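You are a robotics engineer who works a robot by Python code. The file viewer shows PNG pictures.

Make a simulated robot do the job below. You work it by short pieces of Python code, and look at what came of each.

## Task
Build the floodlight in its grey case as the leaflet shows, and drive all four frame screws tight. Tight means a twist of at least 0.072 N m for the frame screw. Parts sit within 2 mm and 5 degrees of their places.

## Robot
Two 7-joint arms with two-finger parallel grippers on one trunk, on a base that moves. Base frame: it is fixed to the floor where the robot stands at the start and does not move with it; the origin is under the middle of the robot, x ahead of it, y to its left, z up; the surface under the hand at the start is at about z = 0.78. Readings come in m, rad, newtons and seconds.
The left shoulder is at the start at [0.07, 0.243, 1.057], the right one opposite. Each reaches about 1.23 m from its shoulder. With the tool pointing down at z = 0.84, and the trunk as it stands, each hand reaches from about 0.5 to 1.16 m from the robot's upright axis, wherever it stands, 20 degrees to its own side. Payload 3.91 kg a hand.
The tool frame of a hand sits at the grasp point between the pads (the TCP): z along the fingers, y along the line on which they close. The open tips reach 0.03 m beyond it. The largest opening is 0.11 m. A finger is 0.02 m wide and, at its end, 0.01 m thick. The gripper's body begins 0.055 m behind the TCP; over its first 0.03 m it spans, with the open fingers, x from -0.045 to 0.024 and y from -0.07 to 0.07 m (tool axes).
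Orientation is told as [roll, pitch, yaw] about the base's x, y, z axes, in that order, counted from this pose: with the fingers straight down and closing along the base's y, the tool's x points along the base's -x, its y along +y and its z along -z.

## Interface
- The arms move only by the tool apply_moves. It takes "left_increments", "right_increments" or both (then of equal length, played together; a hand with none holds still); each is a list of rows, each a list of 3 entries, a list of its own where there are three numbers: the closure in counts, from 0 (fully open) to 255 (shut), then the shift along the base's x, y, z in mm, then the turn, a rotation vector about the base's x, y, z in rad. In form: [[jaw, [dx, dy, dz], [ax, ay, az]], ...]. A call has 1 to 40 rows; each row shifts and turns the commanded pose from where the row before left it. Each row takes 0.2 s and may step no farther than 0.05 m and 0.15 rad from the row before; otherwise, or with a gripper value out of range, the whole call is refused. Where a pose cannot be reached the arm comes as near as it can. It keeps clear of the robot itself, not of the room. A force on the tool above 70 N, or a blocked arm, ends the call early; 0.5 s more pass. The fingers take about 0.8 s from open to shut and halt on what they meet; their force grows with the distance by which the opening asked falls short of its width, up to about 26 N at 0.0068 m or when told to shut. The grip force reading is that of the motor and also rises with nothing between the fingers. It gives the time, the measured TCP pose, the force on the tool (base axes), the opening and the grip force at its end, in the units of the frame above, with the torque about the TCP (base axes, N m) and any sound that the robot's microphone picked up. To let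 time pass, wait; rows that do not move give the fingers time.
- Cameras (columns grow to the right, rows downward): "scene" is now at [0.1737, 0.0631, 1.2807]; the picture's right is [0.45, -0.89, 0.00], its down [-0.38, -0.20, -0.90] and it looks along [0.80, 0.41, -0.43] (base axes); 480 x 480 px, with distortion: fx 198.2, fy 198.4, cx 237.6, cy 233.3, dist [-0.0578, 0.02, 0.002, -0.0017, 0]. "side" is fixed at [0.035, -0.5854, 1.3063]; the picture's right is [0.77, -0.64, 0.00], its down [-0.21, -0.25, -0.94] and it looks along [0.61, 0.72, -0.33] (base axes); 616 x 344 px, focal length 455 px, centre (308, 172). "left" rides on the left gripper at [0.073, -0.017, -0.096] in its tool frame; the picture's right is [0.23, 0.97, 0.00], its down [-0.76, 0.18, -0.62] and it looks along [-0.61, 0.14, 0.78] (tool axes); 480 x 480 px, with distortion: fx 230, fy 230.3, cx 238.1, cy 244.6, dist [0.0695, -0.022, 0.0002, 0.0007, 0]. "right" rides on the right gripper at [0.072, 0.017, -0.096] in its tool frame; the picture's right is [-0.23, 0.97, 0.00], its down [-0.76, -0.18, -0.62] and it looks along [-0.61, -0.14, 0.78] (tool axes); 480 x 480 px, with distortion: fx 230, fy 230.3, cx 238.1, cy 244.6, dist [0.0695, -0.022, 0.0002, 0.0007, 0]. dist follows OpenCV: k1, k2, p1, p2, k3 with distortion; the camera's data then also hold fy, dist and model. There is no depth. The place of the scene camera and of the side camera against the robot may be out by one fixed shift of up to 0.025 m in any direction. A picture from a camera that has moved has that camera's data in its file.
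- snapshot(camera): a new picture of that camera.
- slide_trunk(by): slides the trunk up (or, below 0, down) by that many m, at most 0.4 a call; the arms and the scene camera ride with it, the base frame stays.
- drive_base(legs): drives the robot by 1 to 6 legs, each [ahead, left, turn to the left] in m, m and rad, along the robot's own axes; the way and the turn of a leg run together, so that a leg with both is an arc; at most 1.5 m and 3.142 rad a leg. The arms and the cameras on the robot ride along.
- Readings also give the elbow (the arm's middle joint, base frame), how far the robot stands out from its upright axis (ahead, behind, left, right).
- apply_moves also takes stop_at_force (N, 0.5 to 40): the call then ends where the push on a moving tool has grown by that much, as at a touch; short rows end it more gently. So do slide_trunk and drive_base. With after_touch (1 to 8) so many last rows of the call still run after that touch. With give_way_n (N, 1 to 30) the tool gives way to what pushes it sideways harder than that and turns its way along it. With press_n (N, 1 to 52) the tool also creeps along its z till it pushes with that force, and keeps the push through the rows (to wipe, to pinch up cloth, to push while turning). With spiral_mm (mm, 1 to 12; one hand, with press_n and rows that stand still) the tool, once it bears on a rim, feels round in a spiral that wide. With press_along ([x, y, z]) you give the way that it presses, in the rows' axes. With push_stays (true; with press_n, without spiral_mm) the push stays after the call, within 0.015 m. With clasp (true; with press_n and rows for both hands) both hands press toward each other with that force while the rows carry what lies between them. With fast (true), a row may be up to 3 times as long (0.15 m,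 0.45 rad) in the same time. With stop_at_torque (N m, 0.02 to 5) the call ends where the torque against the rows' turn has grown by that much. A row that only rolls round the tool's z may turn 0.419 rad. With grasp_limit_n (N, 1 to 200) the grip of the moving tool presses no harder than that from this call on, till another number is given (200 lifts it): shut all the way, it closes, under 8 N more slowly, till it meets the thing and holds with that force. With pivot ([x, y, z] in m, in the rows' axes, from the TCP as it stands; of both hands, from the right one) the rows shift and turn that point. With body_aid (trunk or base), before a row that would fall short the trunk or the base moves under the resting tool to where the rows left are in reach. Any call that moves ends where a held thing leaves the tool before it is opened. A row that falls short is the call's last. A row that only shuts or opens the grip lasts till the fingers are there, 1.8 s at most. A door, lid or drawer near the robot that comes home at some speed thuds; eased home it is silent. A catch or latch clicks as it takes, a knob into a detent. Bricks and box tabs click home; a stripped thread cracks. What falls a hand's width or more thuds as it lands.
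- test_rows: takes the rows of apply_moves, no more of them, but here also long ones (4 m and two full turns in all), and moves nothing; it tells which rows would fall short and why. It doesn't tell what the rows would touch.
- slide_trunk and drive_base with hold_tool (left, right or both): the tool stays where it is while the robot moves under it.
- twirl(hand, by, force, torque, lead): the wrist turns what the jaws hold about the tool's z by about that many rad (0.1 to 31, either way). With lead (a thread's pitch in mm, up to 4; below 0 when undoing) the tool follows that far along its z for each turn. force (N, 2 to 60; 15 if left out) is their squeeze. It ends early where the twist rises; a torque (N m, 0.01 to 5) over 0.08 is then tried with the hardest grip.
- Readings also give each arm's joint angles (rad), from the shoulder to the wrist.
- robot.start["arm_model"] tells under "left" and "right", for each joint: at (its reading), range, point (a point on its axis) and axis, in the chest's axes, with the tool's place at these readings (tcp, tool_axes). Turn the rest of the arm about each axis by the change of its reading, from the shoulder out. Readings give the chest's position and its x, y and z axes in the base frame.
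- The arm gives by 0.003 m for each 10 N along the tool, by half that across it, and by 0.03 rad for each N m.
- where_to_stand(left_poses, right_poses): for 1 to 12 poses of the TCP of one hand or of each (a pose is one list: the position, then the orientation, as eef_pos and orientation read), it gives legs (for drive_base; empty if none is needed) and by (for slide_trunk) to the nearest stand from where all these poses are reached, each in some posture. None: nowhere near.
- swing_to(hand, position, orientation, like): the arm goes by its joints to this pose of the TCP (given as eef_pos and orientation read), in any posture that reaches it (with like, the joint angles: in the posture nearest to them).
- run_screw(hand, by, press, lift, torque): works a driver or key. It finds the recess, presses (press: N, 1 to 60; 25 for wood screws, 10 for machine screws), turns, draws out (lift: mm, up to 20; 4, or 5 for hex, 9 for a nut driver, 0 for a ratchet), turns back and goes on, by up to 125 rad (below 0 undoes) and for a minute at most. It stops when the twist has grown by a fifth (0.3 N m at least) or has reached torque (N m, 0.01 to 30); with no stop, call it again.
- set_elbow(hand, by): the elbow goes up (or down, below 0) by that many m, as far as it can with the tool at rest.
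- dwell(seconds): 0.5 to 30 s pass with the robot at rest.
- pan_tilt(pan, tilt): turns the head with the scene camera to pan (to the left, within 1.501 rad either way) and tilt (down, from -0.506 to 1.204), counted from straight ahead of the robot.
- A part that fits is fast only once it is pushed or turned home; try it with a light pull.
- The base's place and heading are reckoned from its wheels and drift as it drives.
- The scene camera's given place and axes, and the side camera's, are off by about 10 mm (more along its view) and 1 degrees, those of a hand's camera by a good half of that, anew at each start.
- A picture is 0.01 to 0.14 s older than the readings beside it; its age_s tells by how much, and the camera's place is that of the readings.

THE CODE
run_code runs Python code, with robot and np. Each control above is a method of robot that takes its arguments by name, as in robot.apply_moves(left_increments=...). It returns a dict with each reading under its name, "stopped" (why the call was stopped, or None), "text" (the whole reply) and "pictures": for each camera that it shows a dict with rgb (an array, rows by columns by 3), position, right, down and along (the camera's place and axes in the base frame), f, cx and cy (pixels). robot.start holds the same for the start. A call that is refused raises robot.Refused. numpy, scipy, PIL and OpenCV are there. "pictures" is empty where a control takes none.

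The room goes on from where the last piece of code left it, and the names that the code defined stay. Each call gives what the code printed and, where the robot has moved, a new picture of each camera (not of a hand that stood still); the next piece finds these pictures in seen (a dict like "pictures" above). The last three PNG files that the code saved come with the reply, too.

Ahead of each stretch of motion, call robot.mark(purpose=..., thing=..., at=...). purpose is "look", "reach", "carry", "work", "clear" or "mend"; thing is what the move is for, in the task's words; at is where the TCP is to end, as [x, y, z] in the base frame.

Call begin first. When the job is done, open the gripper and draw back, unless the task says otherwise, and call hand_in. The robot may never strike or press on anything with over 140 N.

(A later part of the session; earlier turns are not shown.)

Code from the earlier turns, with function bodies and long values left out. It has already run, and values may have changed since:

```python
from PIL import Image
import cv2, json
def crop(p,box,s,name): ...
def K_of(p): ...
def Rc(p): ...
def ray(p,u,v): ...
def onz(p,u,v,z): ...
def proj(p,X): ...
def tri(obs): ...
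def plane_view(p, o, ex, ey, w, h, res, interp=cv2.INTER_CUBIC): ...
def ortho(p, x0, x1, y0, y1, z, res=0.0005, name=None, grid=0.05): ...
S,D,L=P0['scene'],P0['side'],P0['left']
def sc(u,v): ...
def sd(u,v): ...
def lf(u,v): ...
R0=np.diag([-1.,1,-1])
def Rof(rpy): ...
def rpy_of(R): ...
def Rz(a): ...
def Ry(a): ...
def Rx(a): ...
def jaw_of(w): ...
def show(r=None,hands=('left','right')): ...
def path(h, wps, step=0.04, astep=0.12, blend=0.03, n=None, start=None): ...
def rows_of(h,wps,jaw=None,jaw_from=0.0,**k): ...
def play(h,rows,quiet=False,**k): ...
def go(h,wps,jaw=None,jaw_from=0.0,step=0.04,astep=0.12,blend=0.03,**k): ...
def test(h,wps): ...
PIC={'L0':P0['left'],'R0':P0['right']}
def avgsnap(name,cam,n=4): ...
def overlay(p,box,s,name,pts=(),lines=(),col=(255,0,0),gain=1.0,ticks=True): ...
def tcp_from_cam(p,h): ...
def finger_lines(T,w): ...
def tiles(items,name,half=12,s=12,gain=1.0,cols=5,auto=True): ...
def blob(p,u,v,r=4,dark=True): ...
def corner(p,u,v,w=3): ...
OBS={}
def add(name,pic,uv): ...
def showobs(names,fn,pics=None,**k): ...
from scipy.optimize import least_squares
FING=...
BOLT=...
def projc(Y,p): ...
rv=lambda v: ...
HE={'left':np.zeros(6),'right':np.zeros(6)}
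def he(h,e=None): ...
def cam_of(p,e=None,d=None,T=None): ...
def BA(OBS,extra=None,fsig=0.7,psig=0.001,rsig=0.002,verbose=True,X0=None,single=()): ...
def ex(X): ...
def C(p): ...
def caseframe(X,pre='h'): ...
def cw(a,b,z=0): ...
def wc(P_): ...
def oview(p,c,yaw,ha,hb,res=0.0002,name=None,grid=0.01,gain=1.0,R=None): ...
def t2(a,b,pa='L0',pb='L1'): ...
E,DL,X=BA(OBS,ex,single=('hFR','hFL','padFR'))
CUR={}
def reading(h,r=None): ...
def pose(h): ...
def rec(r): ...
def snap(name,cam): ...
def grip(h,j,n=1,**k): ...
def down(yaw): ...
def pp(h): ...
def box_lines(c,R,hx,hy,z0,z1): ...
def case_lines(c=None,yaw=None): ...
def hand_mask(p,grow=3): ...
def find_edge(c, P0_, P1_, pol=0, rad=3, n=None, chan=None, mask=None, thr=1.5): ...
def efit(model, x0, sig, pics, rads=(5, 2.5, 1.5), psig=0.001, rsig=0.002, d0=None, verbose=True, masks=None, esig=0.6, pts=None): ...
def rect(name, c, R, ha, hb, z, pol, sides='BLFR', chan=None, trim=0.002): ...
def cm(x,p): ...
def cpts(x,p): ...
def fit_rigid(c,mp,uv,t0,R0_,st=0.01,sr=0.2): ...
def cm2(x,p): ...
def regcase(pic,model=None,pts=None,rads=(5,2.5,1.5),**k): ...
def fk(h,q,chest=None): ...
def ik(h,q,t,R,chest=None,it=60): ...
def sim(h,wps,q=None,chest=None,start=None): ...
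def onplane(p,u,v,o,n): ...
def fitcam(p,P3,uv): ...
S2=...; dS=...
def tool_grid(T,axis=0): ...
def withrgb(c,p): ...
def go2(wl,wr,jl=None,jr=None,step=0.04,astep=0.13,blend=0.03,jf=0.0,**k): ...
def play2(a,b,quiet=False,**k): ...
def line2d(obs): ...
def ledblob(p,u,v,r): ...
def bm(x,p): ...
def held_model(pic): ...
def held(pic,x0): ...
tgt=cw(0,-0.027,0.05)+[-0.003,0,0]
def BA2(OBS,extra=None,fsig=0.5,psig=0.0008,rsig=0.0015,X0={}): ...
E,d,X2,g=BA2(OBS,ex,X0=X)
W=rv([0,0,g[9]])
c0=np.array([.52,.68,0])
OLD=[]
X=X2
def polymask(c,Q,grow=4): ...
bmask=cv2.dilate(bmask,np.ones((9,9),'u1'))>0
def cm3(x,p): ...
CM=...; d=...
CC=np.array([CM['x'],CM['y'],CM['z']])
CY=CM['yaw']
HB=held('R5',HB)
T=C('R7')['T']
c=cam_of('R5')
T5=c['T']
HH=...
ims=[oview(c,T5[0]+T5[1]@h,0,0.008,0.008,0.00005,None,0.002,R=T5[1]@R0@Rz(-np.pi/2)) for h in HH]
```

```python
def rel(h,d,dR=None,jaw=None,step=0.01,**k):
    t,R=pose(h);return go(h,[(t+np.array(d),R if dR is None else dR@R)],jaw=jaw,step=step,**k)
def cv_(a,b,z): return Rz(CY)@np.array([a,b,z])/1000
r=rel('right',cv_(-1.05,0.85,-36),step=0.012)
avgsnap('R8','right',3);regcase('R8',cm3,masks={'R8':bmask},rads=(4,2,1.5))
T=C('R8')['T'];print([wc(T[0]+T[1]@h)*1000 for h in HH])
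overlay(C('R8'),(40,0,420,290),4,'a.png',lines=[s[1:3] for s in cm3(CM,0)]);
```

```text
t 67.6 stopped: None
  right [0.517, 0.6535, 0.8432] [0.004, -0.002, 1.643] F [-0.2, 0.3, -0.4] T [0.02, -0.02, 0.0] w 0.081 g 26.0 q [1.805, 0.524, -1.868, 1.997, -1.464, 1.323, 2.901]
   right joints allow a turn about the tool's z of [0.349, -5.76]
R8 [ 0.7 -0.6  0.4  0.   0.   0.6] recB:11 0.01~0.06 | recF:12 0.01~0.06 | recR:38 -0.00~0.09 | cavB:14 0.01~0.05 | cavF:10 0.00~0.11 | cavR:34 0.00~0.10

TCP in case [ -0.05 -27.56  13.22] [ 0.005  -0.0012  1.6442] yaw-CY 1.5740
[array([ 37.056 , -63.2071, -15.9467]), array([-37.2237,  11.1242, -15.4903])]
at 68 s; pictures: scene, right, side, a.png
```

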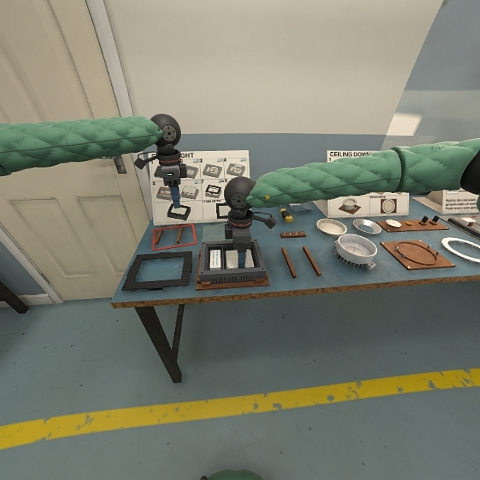

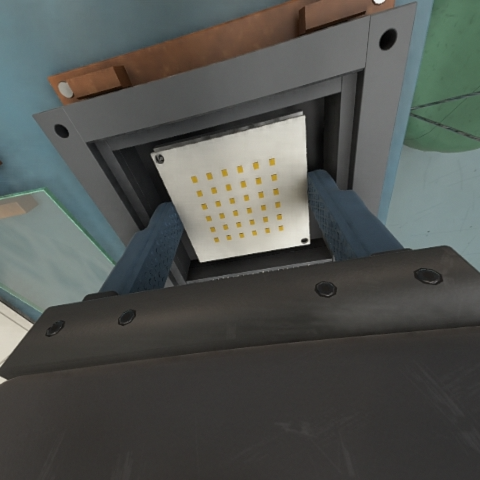

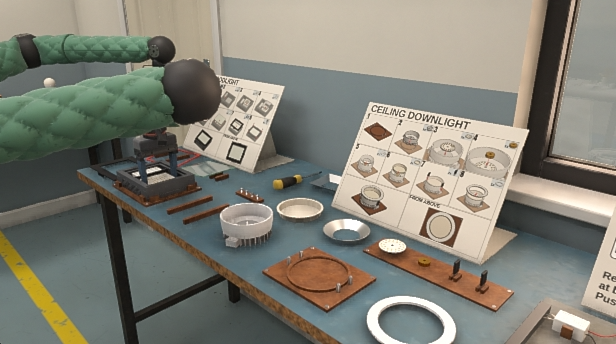

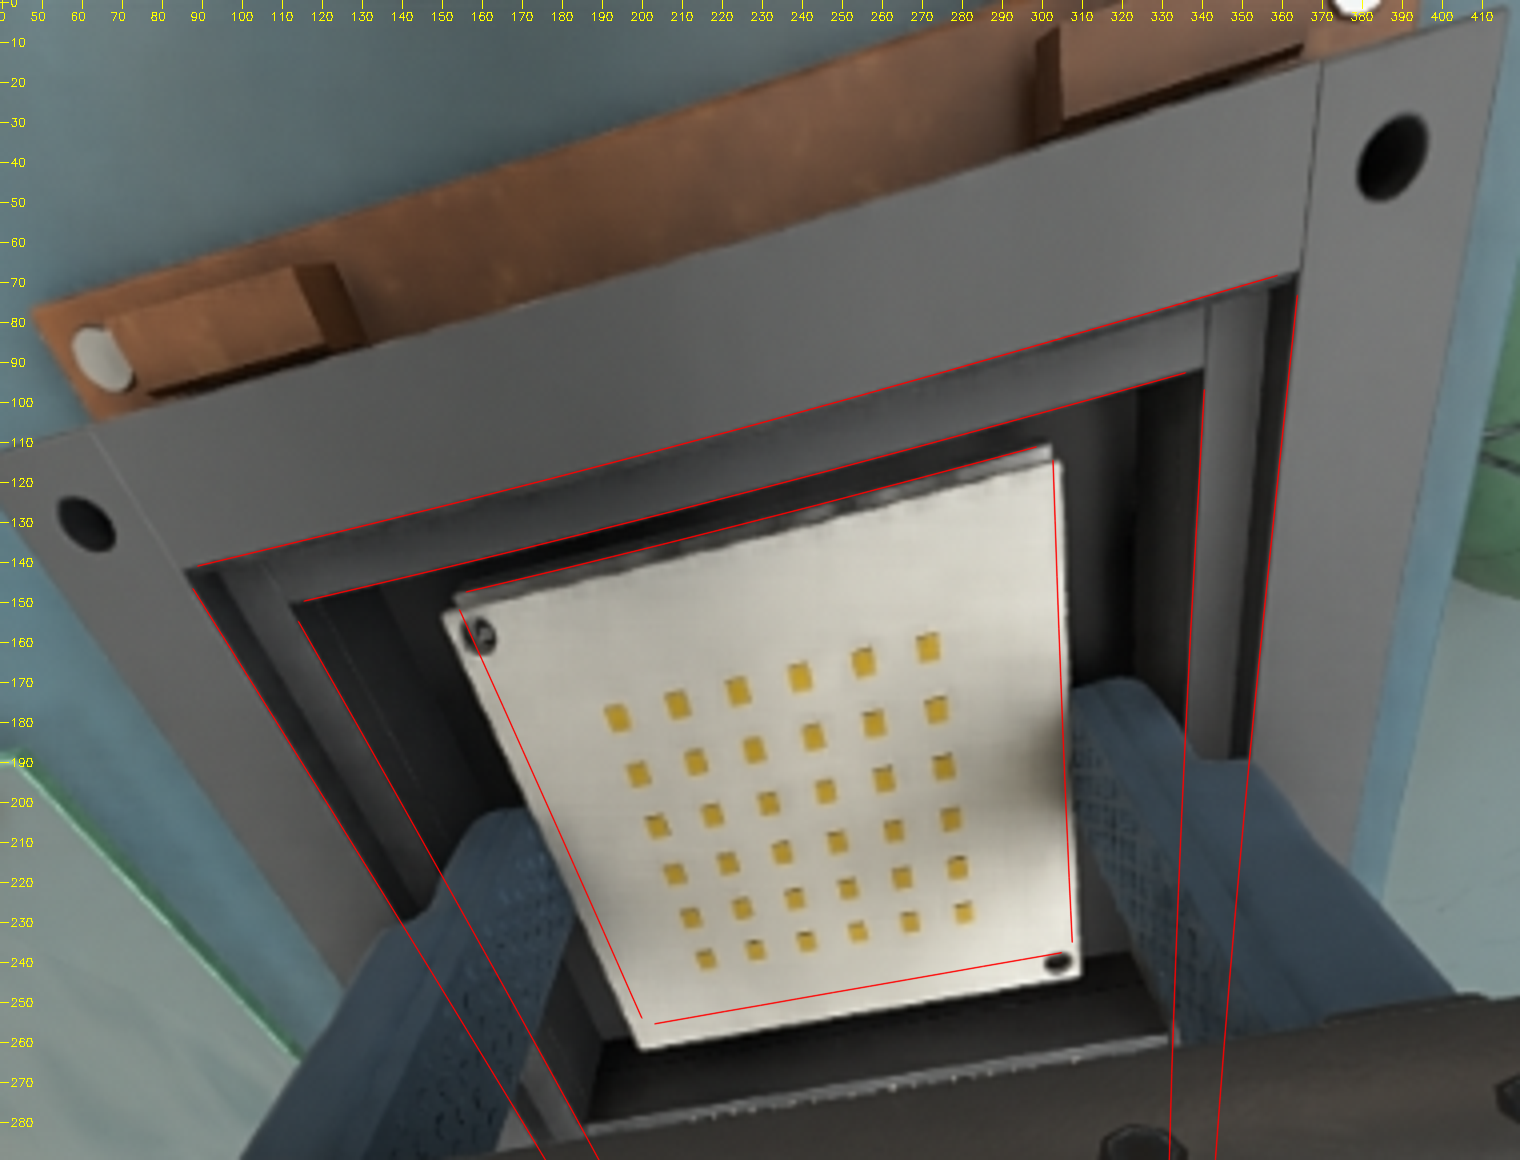

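```python
rows=[[255,list(cv_(0.1,1.1,-1.0)*1000),[0,0,0]],[255,[0,0,-1.0],[0,0,0]]]+[[255,[0,0,-1.2],[0,0,0]]]*8
r=play('right',rows,stop_at_force=3)
avgsnap('R9','right',3);regcase('R9',cm3,masks={'R9':bmask},rads=(4,2,1.5))
T=C('R9')['T'];print([wc(T[0]+T[1]@h)*1000 for h in HH]);held('R9',HB)
overlay(C('R9'),(120,90,340,280),6,'a.png');
```

```text
t 69.9 stopped: stopped in row 9 (right hand): the force on the tool changed by as much as was asked; the commanded pose now lies on the row's line, as far along as the tool got
  right [0.516, 0.6561, 0.8362] [0.0, -0.001, 1.643] F [0.0, -0.6, 1.1] T [0.0, -0.08, 0.0] w 0.081 g 25.9 q [1.796, 0.522, -1.873, 1.997, -1.477, 1.316, 2.906]
   right joints allow a turn about the tool's z of [0.349, -5.76]
   stopped in row 9 (right hand) the force on the tool changed by as much as was asked; the commanded pose now lies on the row's line, as far along as the tool got
R9 [ 0.5 -0.4 -1.5 -0.  -0.1  1.9] recB:11 -0.12~0.06 | recF:11 -0.01~0.11 | recR:38 -0.00~0.10 | cavB:12 0.13~0.09 | cavF:10 -0.01~0.14 | cavR:34 -0.00~0.10

TCP in case [ -0.26 -26.34   5.75] [-0.0003 -0.0021  1.6442] yaw-CY 1.5740
[array([ 36.9969, -61.9552, -23.2619]), array([-37.2802,  12.3801, -23.1298])]
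R9 [-0.  0. -0. -0. -0.  0.] bB:15 -0.15~0.48 | bL:25 0.01~0.12 | bF:15 -0.10~0.21 | bR:25 -0.00~0.10
x=-0.01(0.09)  y=-0.19(0.10)  z=27.95(0.22)  rx=-2.60(7.63)  ry=-21.16(4.15)  rz=3.23(2.52)
at 70 s; pictures: scene, right, side, a.png
```

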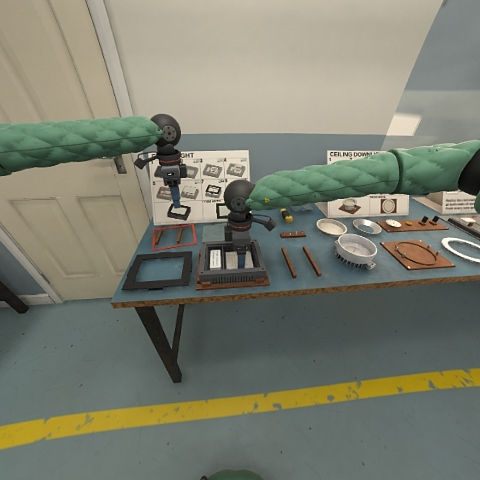

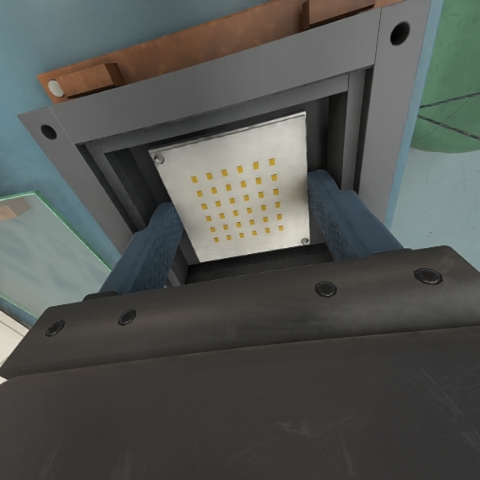

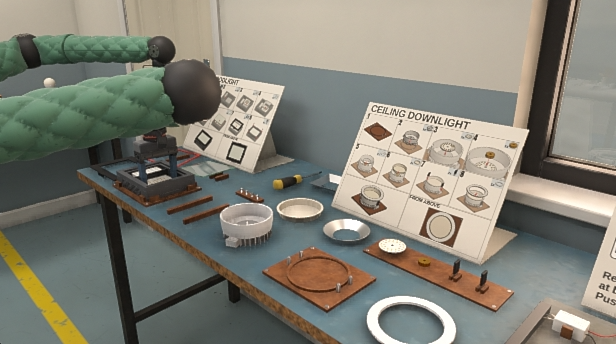

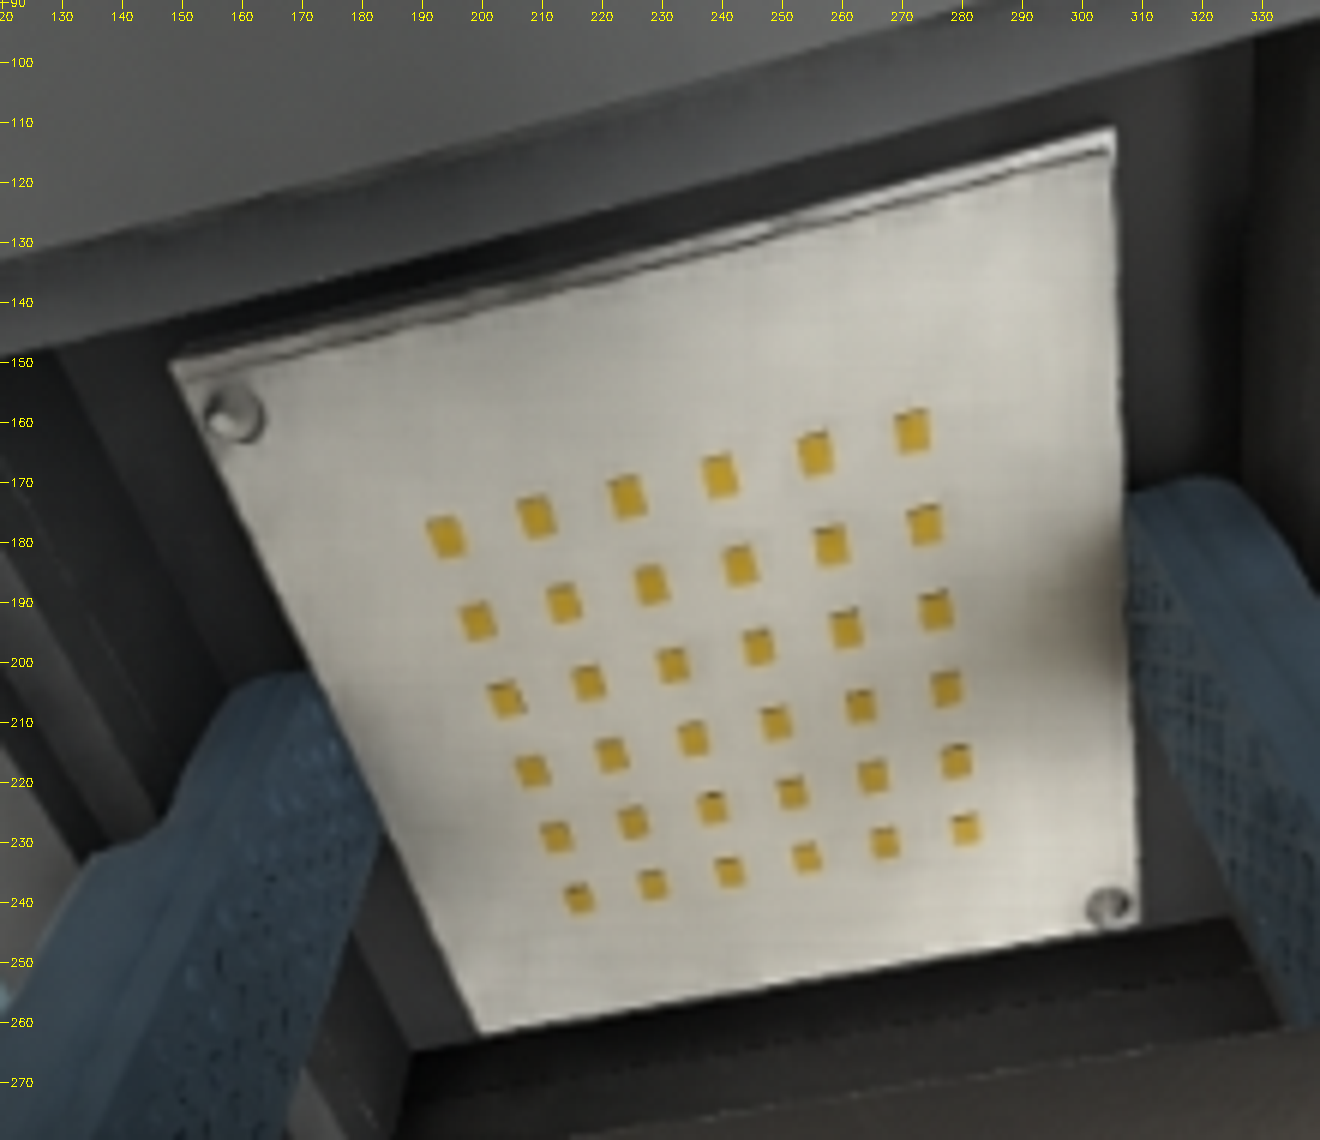

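```python
def scam(p):
    # scene camera with its mount error carried over
    q=dict(p);M=Rc(p)@Rc(S).T;R=M@Rc(S2);q.update(position=p['position']+M@dS[:3],right=R[:,0],down=R[:,1],along=R[:,2]);return q
av=Rz(CY)[:,0]
print('door foot a',onz(scam(PIC['S1']),80,300,0)@av,'skirting',onz(scam(PIC['S1']),40,305,0)@av)
robot.mark(purpose='clear',thing='LED board',at=list(cw(0,-0.026,0.07)))
r=grip('right',jaw_of(0.0846))
t,R=pose('right')
r=go('right',[(t+[0,0,0.05],None)],step=0.02)
avgsnap('R10','right',3)
robot.mark(purpose='reach',thing='reflector',at=[0.912,0.345,0.823])
r=go('right',[([0.56,0.62,0.915],down(1.85)),([0.80,0.41,0.91],down(3.33)),([0.89,0.345,0.88],None)],jaw=0,blend=0.04);pp('right')
avgsnap('R11','right',3)
overlay(C('R10'),(80,40,400,290),4,'a.png');overlay(C('R11'),(0,0,480,310),3.2,'b.png');
```

```text
door foot a 1.0771288811620385 skirting 1.055284266840617
t 70.7 stopped: None
  right [0.5162, 0.6571, 0.8355] [0.002, -0.001, 1.643] F [-0.2, 0.3, -0.2] T [0.01, -0.03, -0.03] w 0.0849 g 0.1 q [1.794, 0.52, -1.873, 1.997, -1.477, 1.316, 2.906]
   left_mean force [0.09, 0.18, 0.19]
   right_mean force [0.29, -0.45, 0.47]
   right joints allow a turn about the tool's z of [0.349, -5.76]
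t 72.0 stopped: None
  right [0.5161, 0.6557, 0.8864] [0.002, -0.001, 1.643] F [0.3, 0.2, -1.2] T [-0.01, 0.01, 0.0] w 0.0849 g 0.1 q [1.841, 0.531, -1.826, 1.998, -1.414, 1.367, 2.894]
   right joints allow a turn about the tool's z of [0.175, -5.76]
t 76.8 stopped: None
  right [0.8887, 0.3463, 0.8832] [-0.004, 0.001, -2.957] F [0.0, 0.4, 1.0] T [0.01, 0.0, -0.02] w 0.1098 g 0.1 q [1.679, 0.51, -1.747, 0.941, -1.422, 1.515, 0.206]
   right joints allow a turn about the tool's z of [2.793, -3.142]
  cam-TCP right [0.8878 0.3469 0.8828] [-0.0036  0.0002 -2.9569]
at 77 s; pictures: scene, right, side, a.png, b.png
```

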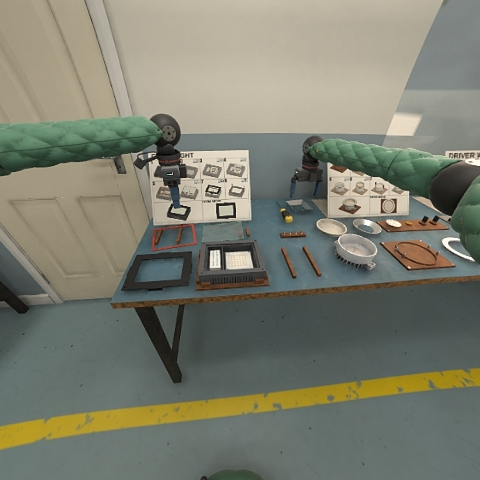

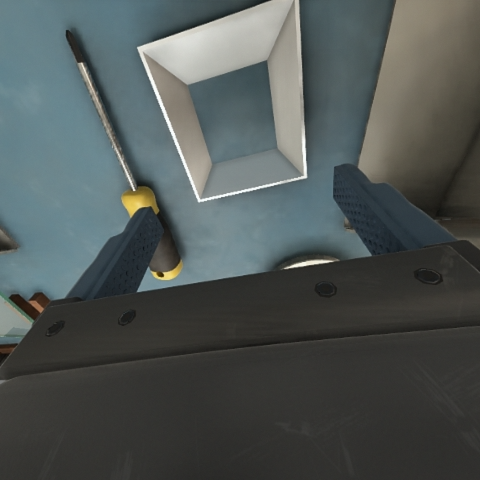

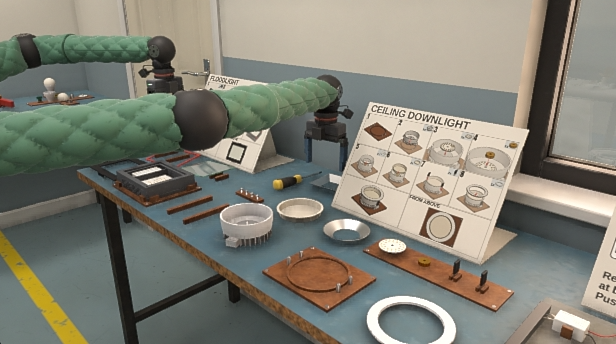

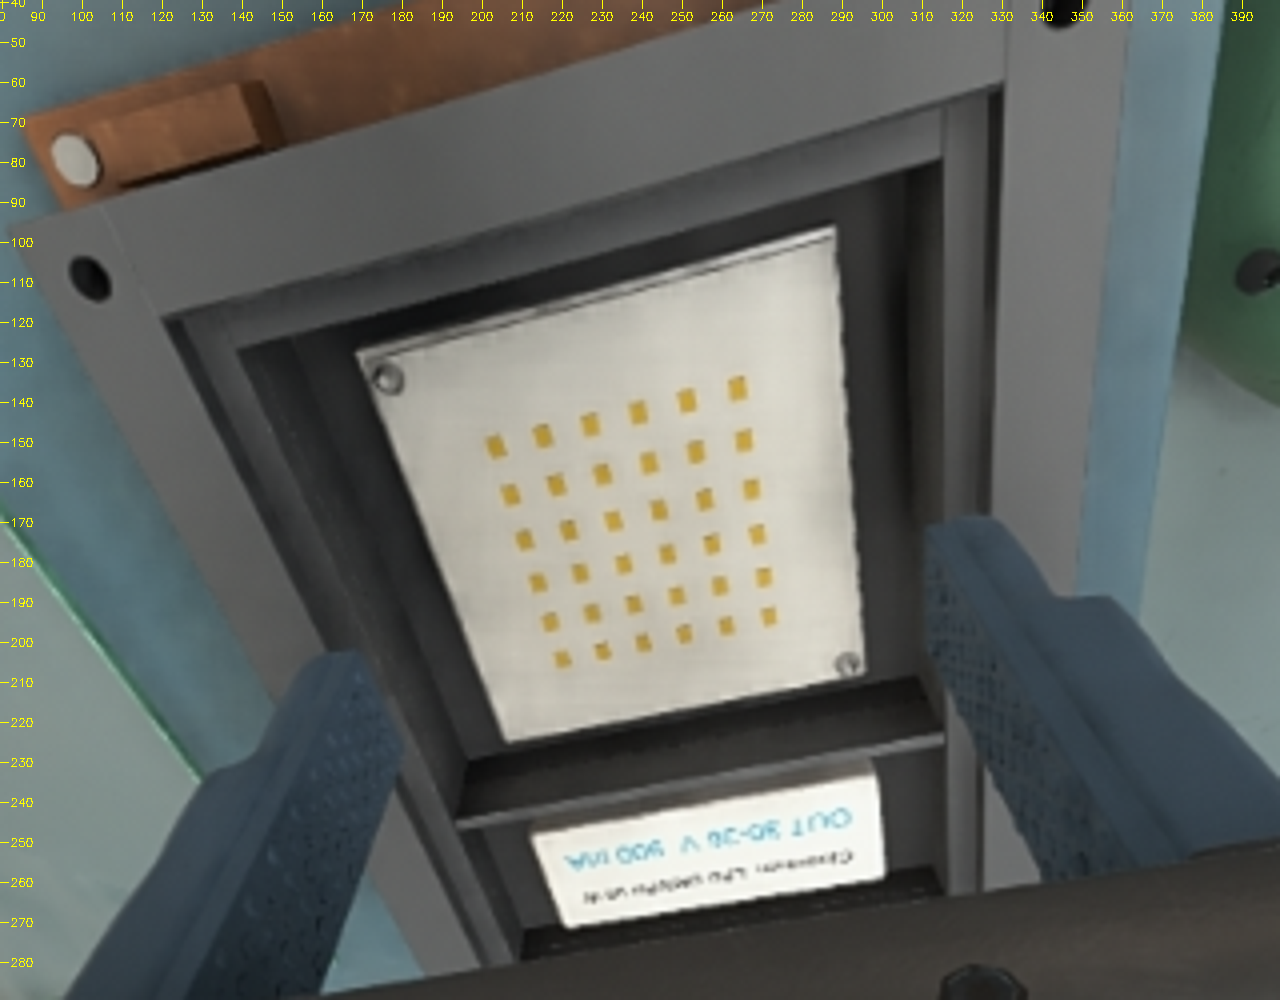

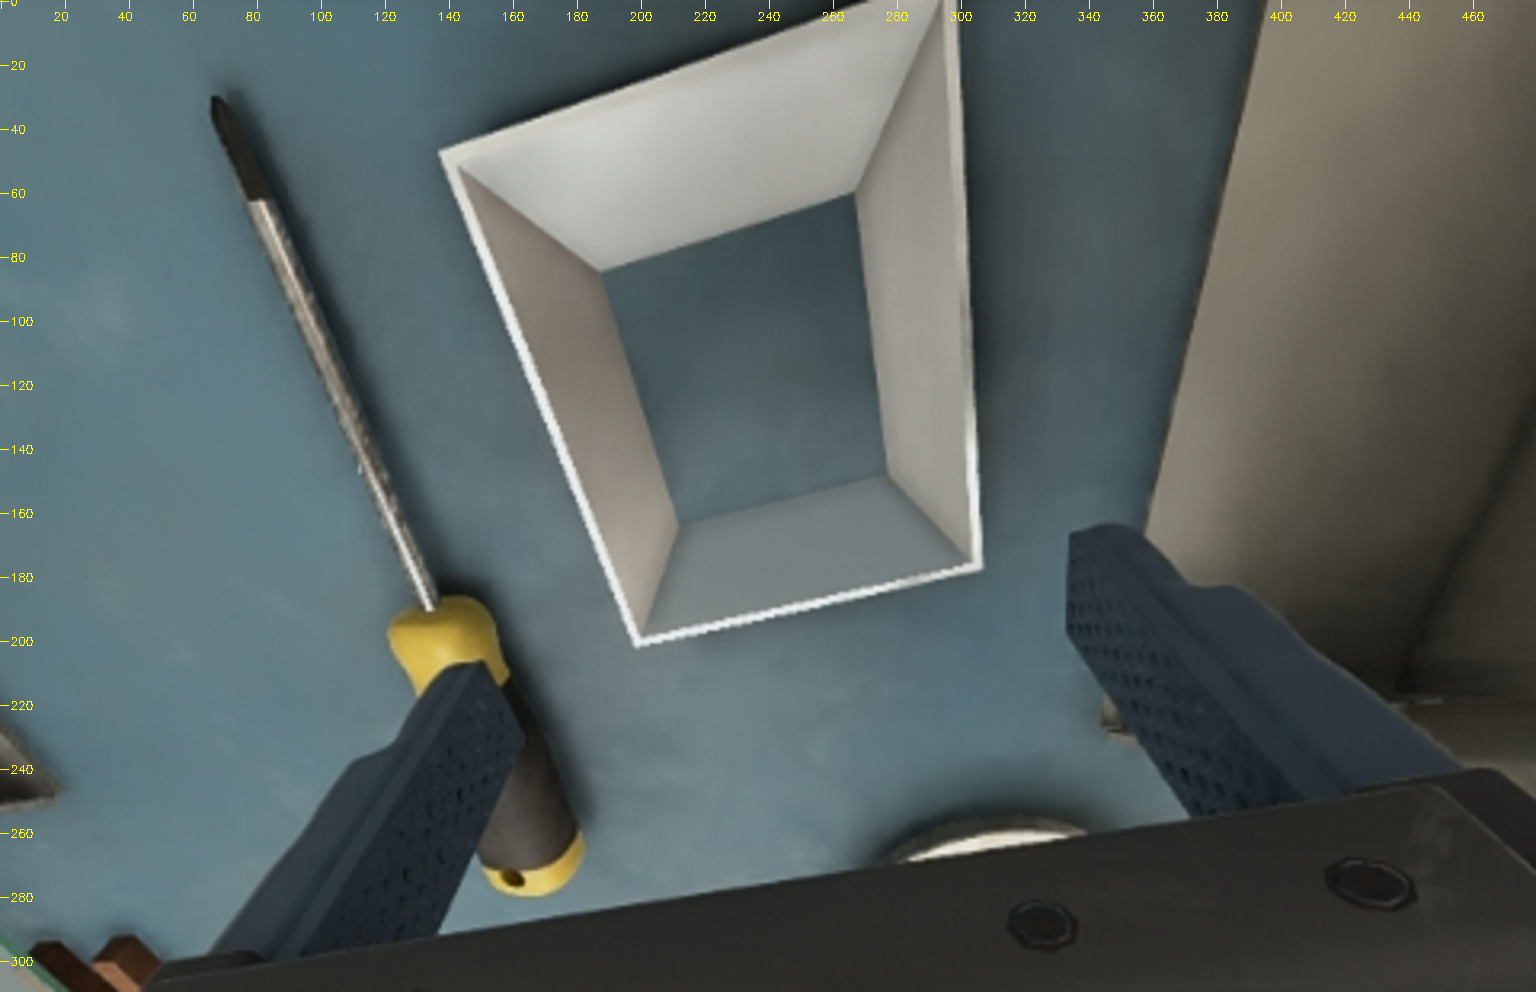

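```python
ROBS={'R11':[('tBL',1,1,0,(136.5,47)),('tFL',-1,1,0,(198.2,202)),('tFR',-1,-1,0,(306.8,177.2)),('bBL',1,1,1,(187,84.6)),('bBR',1,-1,1,(266.6,59.7)),('bFR',-1,-1,1,(276.8,147.8)),('bFL',-1,1,1,(211.8,164.3))],
      'R0':[('tFR',-1,-1,0,(411,148.6)),('tBL',1,1,0,(471.2,179.2)),('bBL',1,1,1,(453,168.8))]}
def rm(x,p):
    c=np.array([x['x'],x['y'],x['z']]);R=Rz(x['yaw'])
    return (rect('t',c,R,x['ta'],x['tb'],0,1)+rect('b',c,R,x['ba'],x['bb'],-x['h'],-1)) if p!='R0' else []
def rpts(x,p):
    c=np.array([x['x'],x['y'],x['z']]);R=Rz(x['yaw'])
    return [(n,c+R@([sa*x['ba'],sb*x['bb'],-x['h']] if lo else [sa*x['ta'],sb*x['tb'],0]),uv) for n,sa,sb,lo,uv in ROBS.get(p,[])]
RM=dict(x=.918,y=.345,z=.797,yaw=.19,ta=.0515,tb=.0465,ba=.029,bb=.029,h=.0175)
RM,d=efit(lambda x,p:[],RM,{k:0.02 for k in RM},['R0','R11'],rads=(2,),pts=rpts)
RM,d=efit(rm,RM,{k:0.02 for k in RM},['R0','R11'],rads=(2,1.5),pts=rpts,d0=d);DL.update(d)
oview(C('R11'),[RM['x'],RM['y'],RM['z']],RM['yaw'],0.07,0.11,0.0002,'a.png')
print('tip',tri([(C('R11'),66.8,29.5),(C('L2'),71.8,85.3)]),'neck',tri([(C('R11'),134.3,189.5),(C('L2'),31.5,26)]))
```

```text
R0 [-0.9  0.2 -0.8 -1.3  2.3 -0.1] tFR [ 0.2 -0.1] | tBL [-0.4  0. ] | bBL [ 0.3 -0. ]
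R11 [ 0.9 -0.2  0.8 -0.9 -0.9  1.3] tBL [-0.1  0.1] | tFL [-0.2 -0.1] | tFR [0.  0.2] | bBL [0.  0.1] | bBR [-0.2 -0.1] | bFR [ 0.3 -0. ] | bFL [ 0.2 -0.2]
x=919.99(0.85)  y=349.39(0.94)  z=793.61(1.42)  yaw=197.96(2.18)  ta=53.70(0.34)  tb=48.82(0.30)  ba=28.98(0.21)  bb=28.89(0.22)  h=15.82(0.57)
R0 [-0.9  0.2 -0.8 -1.2  2.2 -0.1] tFR [ 0.1 -0.1] | tBL [-0.5  0. ] | bBL [ 0.3 -0. ]
R11 [ 0.9 -0.2  0.8 -0.7 -1.2  1.4] tB:25 0.01~0.08 | tL:34 0.01~0.10 | tF:31 0.00~0.08 | tR:33 0.01~0.15 | bB:17 0.12~0.09 | bL:17 0.13~0.09 | bF:17 -0.00~0.07 | bR:17 0.00~0.11 | tBL [-0.3 -0.1] | tFL [-0.2 -0.1] | tFR [-0.1  0.2] | bBL [-0.1  0. ] | bBR [-0.2 -0.2] | bFR [ 0.3 -0.1] | bFL [ 0.1 -0.2]
x=920.08(0.85)  y=349.48(0.93)  z=793.54(1.41)  yaw=198.34(1.90)  ta=53.76(0.33)  tb=48.80(0.30)  ba=28.97(0.19)  bb=28.95(0.19)  h=15.77(0.39)
tip (array([0.9728, 0.4513, 0.7845]), [array([-0.6, -0.5]), array([-0.2, -0.2])]) neck (array([0.8725, 0.443 , 0.7921]), [array([-2.7, -1.8]), array([-2. , -1.8])])
at 77 s; pictures: a.png
```

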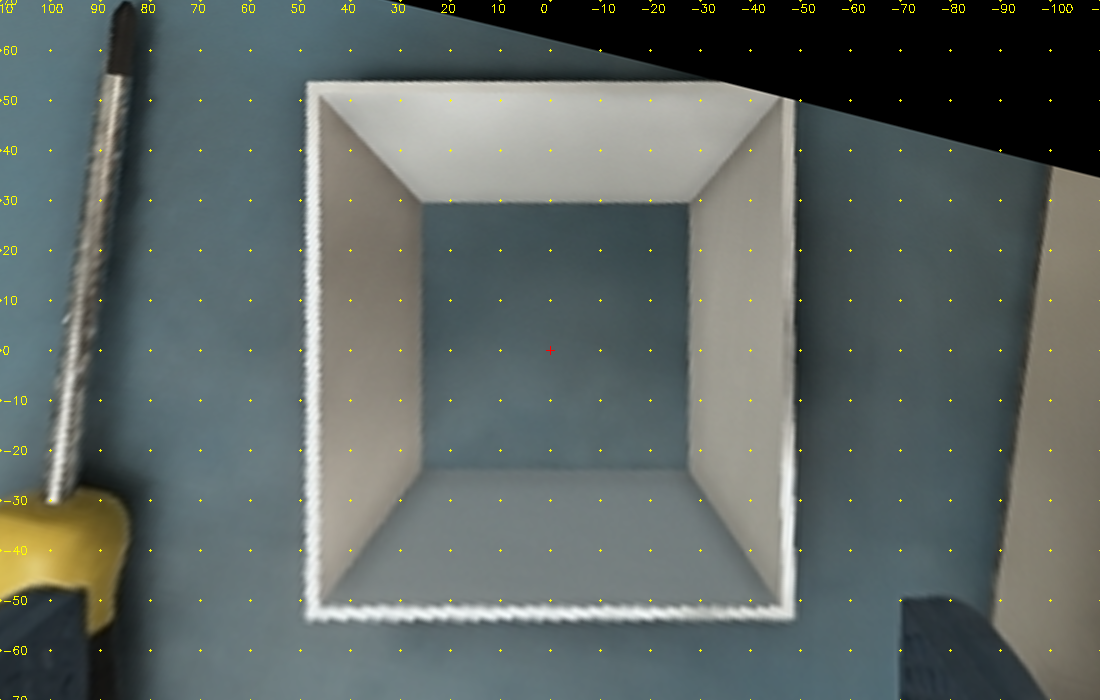

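```python
CUR['right']=C('R11')['T']
G=np.array([RM['x'],RM['y'],RM['z']])+Rz(RM['yaw'])@[-0.002,0,0.0268]
r=go('right',[(G+[0,0,0.02],down(RM['yaw']+np.pi)),(G,None)],step=0.015,blend=0.012);pp('right')
avgsnap('R12','right',2)
RM,d=efit(rm,RM,{k:0.02 for k in RM},['R0','R11','R12'],rads=(4,2,1.5),pts=rpts);DL.update(d)
T=C('R12')['T'];off=Rz(-RM['yaw'])@(T[0]-[RM['x'],RM['y'],RM['z']]);print(off)
overlay(C('R12'),(60,40,420,290),4,'a.png',lines=[s[1:3] for s in rm(RM,0)]);
```

```text
t 79.2 stopped: None
  right [0.9177, 0.3479, 0.8185] [0.004, -0.007, -2.938] F [-0.7, -0.2, 0.9] T [-0.03, -0.02, -0.02] w 0.1098 g 0.1 q [1.6, 0.424, -1.752, 0.775, -1.436, 1.468, 0.11]
   right joints allow a turn about the tool's z of [2.967, -2.967]
  cam-TCP right [0.9178 0.3487 0.8182] [ 0.0043 -0.0062 -2.9376]
R0 [-1.   0.3 -0.8 -1.1  2.4 -0.1] tFR [ 0.2 -0.2] | tBL [-0.5  0.1] | bBL [ 0.3 -0. ]
R11 [ 0.9  0.1  0.7 -0.7 -1.1  0.8] tB:25 0.01~0.08 | tL:34 0.06~0.09 | tF:31 -0.00~0.08 | tR:33 0.00~0.13 | bB:17 0.01~0.10 | bL:17 0.12~0.08 | bF:17 -0.01~0.07 | bR:17 0.00~0.11 | tBL [-0.3 -0.1] | tFL [-0.2 -0.1] | tFR [-0.1  0.2] | bBL [-0.2  0. ] | bBR [-0.2 -0.2] | bFR [ 0.3 -0.1] | bFL [ 0.1 -0.2]
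R12 [ 0.2 -0.3  0.1  0.1 -0.7  0.9] tB:31 -0.00~0.08 | tL:26 0.00~0.12 | tF:31 0.00~0.11 | tR:34 -0.01~0.19 | bB:17 0.01~0.09 | bL:17 -0.00~0.07 | bF:14 -0.01~0.13 | bR:17 -0.00~0.15
x=919.98(0.66)  y=349.72(0.67)  z=793.31(1.05)  yaw=197.71(1.44)  ta=53.80(0.29)  tb=48.81(0.27)  ba=28.99(0.16)  bb=28.99(0.17)  h=15.73(0.20)
[-0.0023 -0.0009  0.025 ]
at 79 s; pictures: scene, right, side, a.png
```

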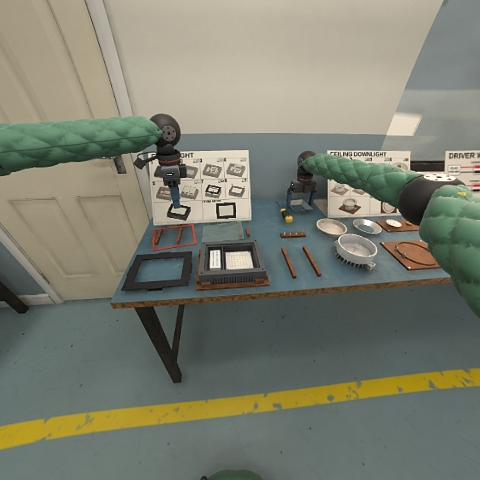

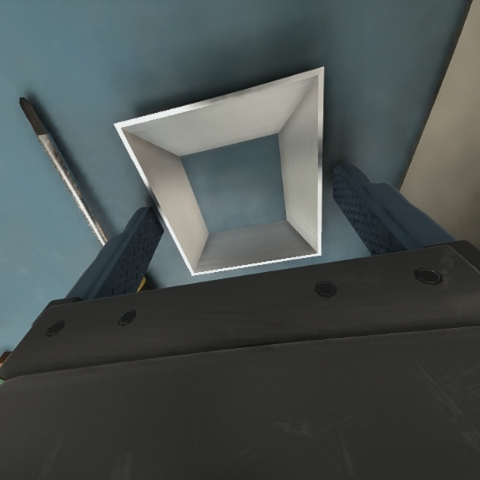

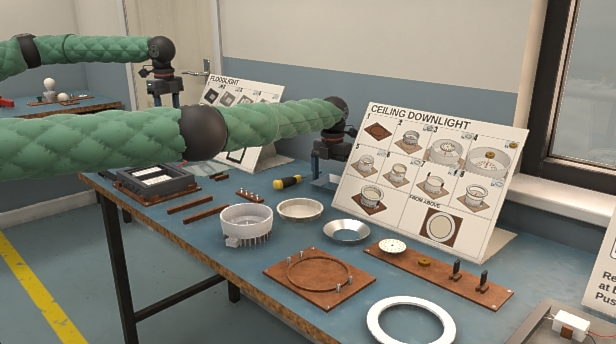

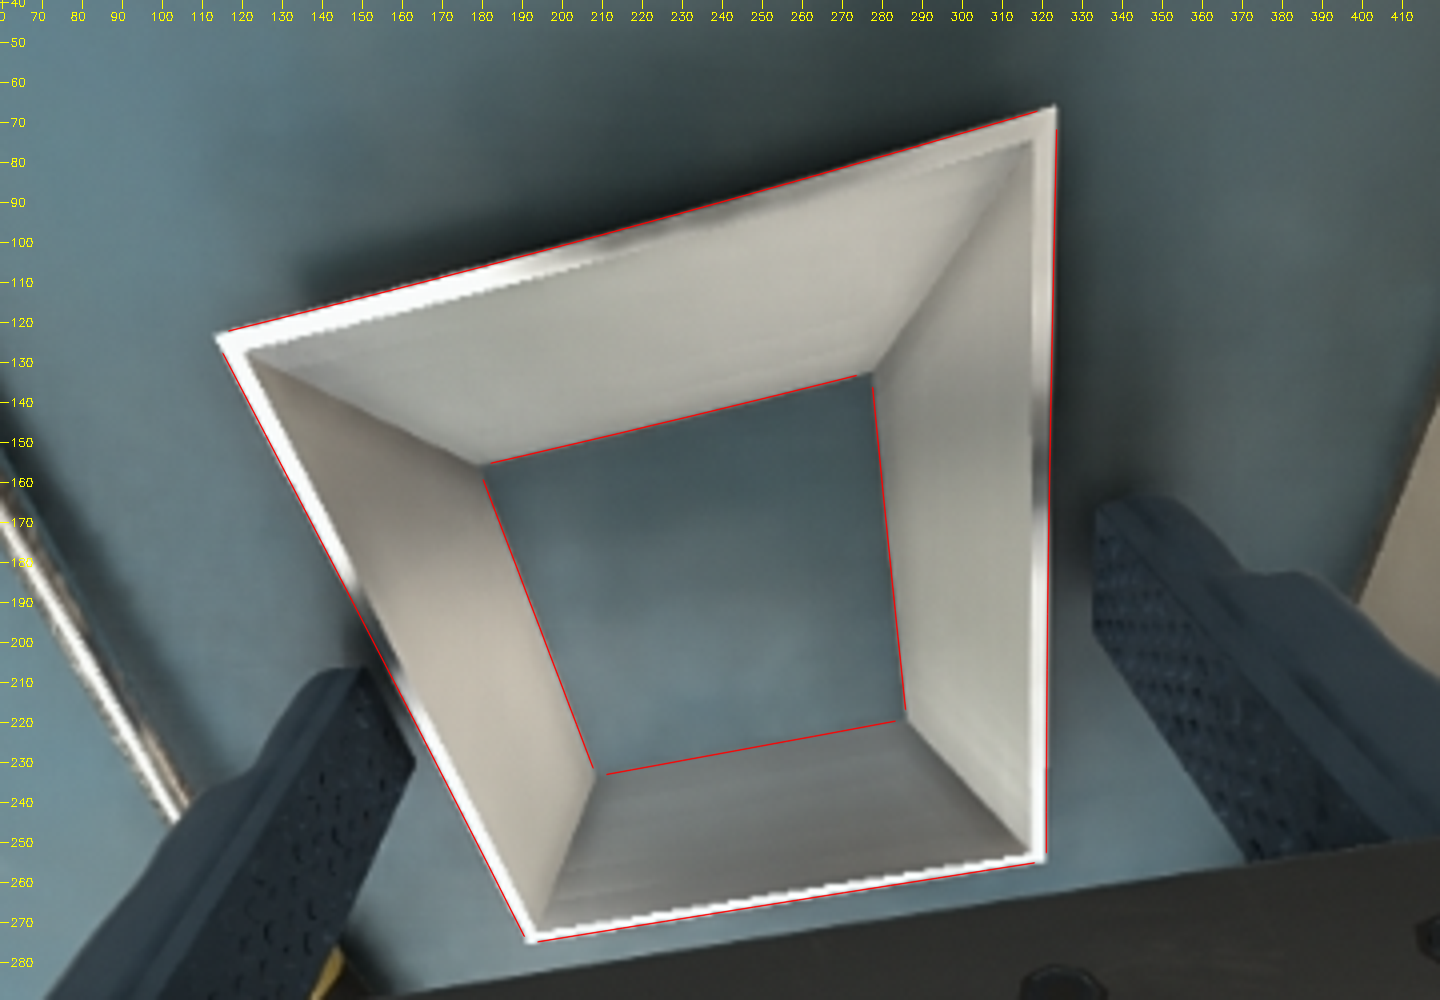

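```python
r=play('right',[[jaw_of(0.104),[0,0.5,1.8],[0,0,0]],[jaw_of(0.0925),[0,0,0],[0,0,0]]])
if 0.094<r['right_width']<0.101 and r['right_grasp_force']>5:
    robot.mark(purpose='carry',thing='reflector',at=list(cw(-0.002,-0.025,0.03)))
    t,R=pose('right')
    r=go('right',[(t+[-0.005,0,0.055],None),([0.85,0.39,0.895],None),(cw(-0.002,-0.025,0.07),down(CY+np.pi)),(cw(-0.002,-0.025,0.04),None)],step=0.035);pp('right')
avgsnap('R13','right',3)
overlay(C('R13'),(0,0,480,310),3.2,'a.png',lines=case_lines());
```

```text
t 80.1 stopped: None
  right [0.918, 0.3478, 0.8204] [0.004, -0.007, -2.938] F [0.1, -0.4, 0.7] T [-0.01, 0.0, -0.01] w 0.0956 g 9.7 q [1.602, 0.422, -1.751, 0.77, -1.436, 1.473, 0.106]
   right joints allow a turn about the tool's z of [2.967, -2.967]
t 85.0 stopped: None
  right [0.5142, 0.6555, 0.8699] [0.001, 0.004, -3.07] F [-0.2, -0.1, 0.0] T [0.0, -0.01, 0.02] w 0.0955 g 12.6 q [1.759, 0.543, -1.763, 2.005, -1.478, 1.415, 1.342]
   right joints allow a turn about the tool's z of [2.094, -4.189]
  cam-TCP right [0.5141 0.6554 0.8687] [ 0.0005  0.0065 -3.0697]
at 85 s; pictures: scene, right, side, a.png
```

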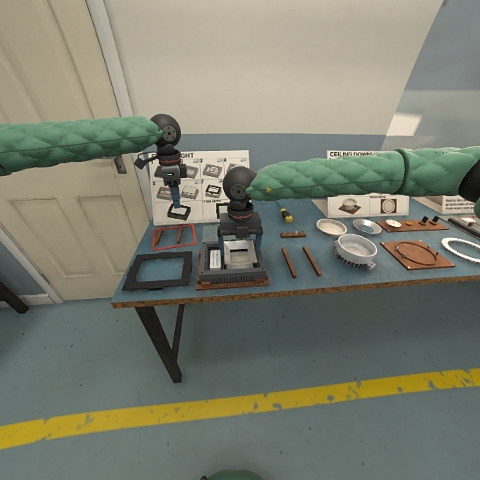

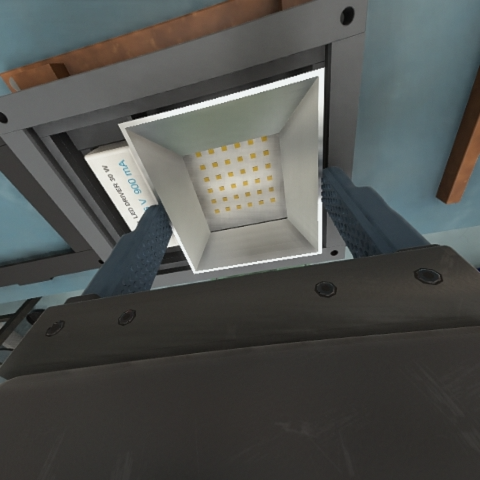

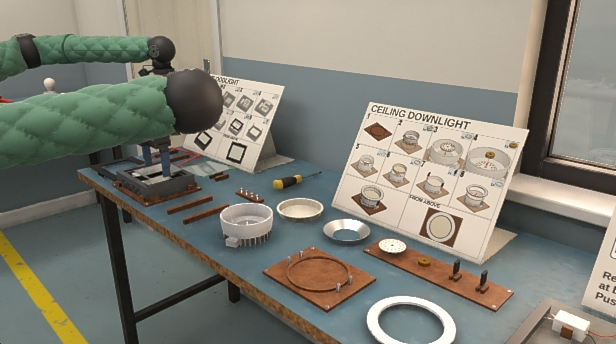

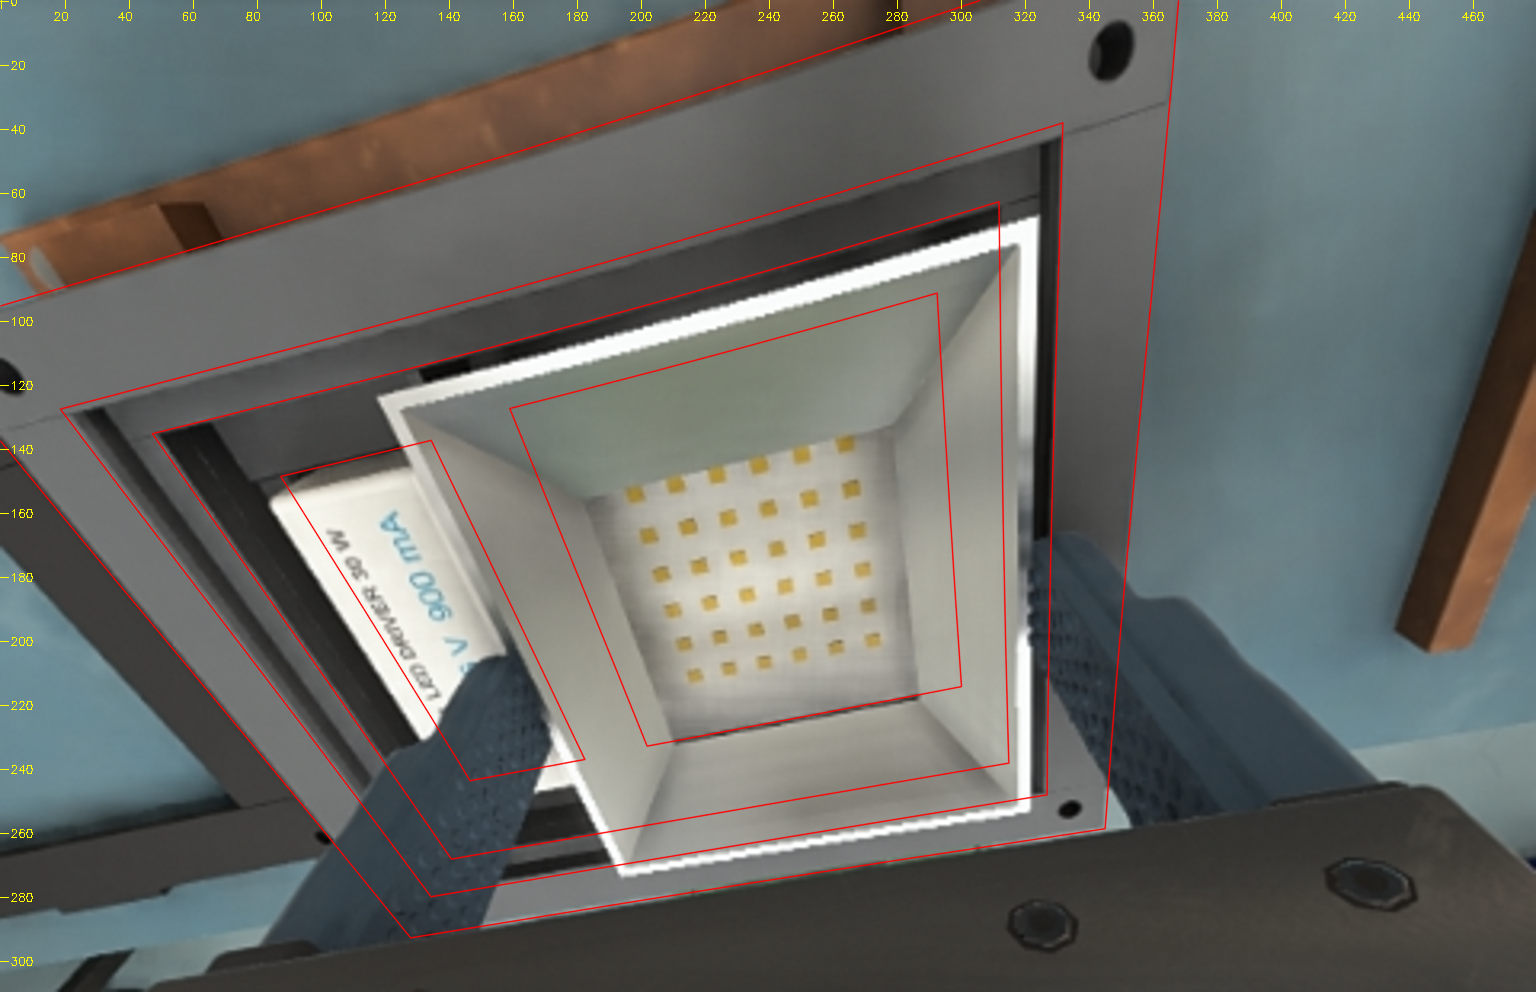

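```python
add('hBR','R13',(346.7,15.3));add('hFR','R13',blob('R13',334,252.2,4.2))
rmask=np.zeros((480,480),'u1');cv2.fillPoly(rmask,[np.array([(117,123),(324,66),(322,253),(193,274)])],1);rmask=cv2.dilate(rmask,np.ones((7,7),'u1'))>0
regcase('R13',cm3,pts=cpts,masks={'R13':rmask},rads=(2.5,1.5))
def rm6(x,p):
    c=cw(x['a'],x['b'],x['z']);R=Rz(CY)@rv([x['rx'],x['ry'],x['rz']])
    return rect('t',c,R,RM['ta']*x['s'],RM['tb']*x['s'],0,1)
T=C('R13')['T'];w=wc(T[0])
R6_,_=efit(rm6,dict(a=w[0]+.0023,b=w[1],z=w[2]-.027,rx=0,ry=0,rz=0,s=.995),dict(a=.005,b=.005,z=.005,rx=.05,ry=.05,rz=.05),['R13'],psig=None,rads=(2.5,1.5))
```

```text
R13 [0.2 0.2 0.3 0.1 0.3 1.9] recB:40 0.14~0.17 | recL:26 0.00~0.04 | recF:5 -0.13~0.05 | recR:24 0.12~0.22 | cavB:40 -0.11~0.13 | cavF:4 0.05~0.10 | hBR [0.1 0. ] | hFR [ 0.2 -0. ]

TCP in case [ -2.65 -25.83  39.5 ] [ 0.0004  0.0061 -3.0678] yaw-CY -3.1380
R13 [0.2 0.2 0.3 0.1 0.3 1.9] tB:31 -0.00~0.09 | tL:14 -0.01~0.06 | tF:31 -0.01~0.12 | tR:24 -0.01~0.10
a=-0.39(0.05)  b=-25.71(0.10)  z=12.90(0.17)  rx=-0.51(4.66)  ry=-11.01(2.82)  rz=-1.46(1.19)
at 85 s; pictures: none, as the robot has not moved
```

```python
r=rel('right',cv_(0.4,0.9,-9.0),step=0.004)
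avgsnap('R14','right',2);regcase('R14',cm3,masks={'R14':rmask},rads=(3,1.5))
w=wc(C('R14')['T'][0])
if abs(w[0]+.00225)<.0008 and abs(w[1]+.025)<.0008:
    robot.mark(purpose='clear',thing='reflector',at=list(cw(-0.002,-0.025,0.07)))
    r=grip('right',jaw_of(0.105))
    avgsnap('R15','right',3)
    overlay(C('R15'),(0,0,400,290),3.8,'a.png')
```

```text
t 86.3 stopped: None
  right [0.5139, 0.6558, 0.8622] [0.001, 0.004, -3.07] F [0.2, 0.0, 0.8] T [-0.02, -0.01, 0.01] w 0.0955 g 12.8 q [1.749, 0.539, -1.768, 2.004, -1.489, 1.408, 1.344]
   right joints allow a turn about the tool's z of [1.571, -4.189]
R14 [-0.4 -0.8 -0.3 -0.2  0.4  1.4] recB:40 0.01~0.15 | recL:26 -0.00~0.07 | recF:6 -0.13~0.06 | recR:23 0.01~0.24 | cavB:11 -0.24~0.09 | cavF:5 -0.00~0.11

TCP in case [ -1.73 -24.81  31.38] [ 0.001   0.0052 -3.0685] yaw-CY -3.1387
t 87.1 stopped: None
  right [0.5138, 0.6555, 0.862] [0.003, 0.003, -3.07] F [-0.1, 0.6, -0.3] T [-0.03, 0.02, -0.01] w 0.1046 g 0.1 q [1.749, 0.539, -1.768, 2.004, -1.489, 1.41, 1.344]
   left_mean force [-0.29, 0.02, -0.06]
   right_mean force [0.07, -0.22, 0.24]
   right joints allow a turn about the tool's z of [1.571, -4.189]
at 87 s; pictures: scene, right, side, a.png
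```

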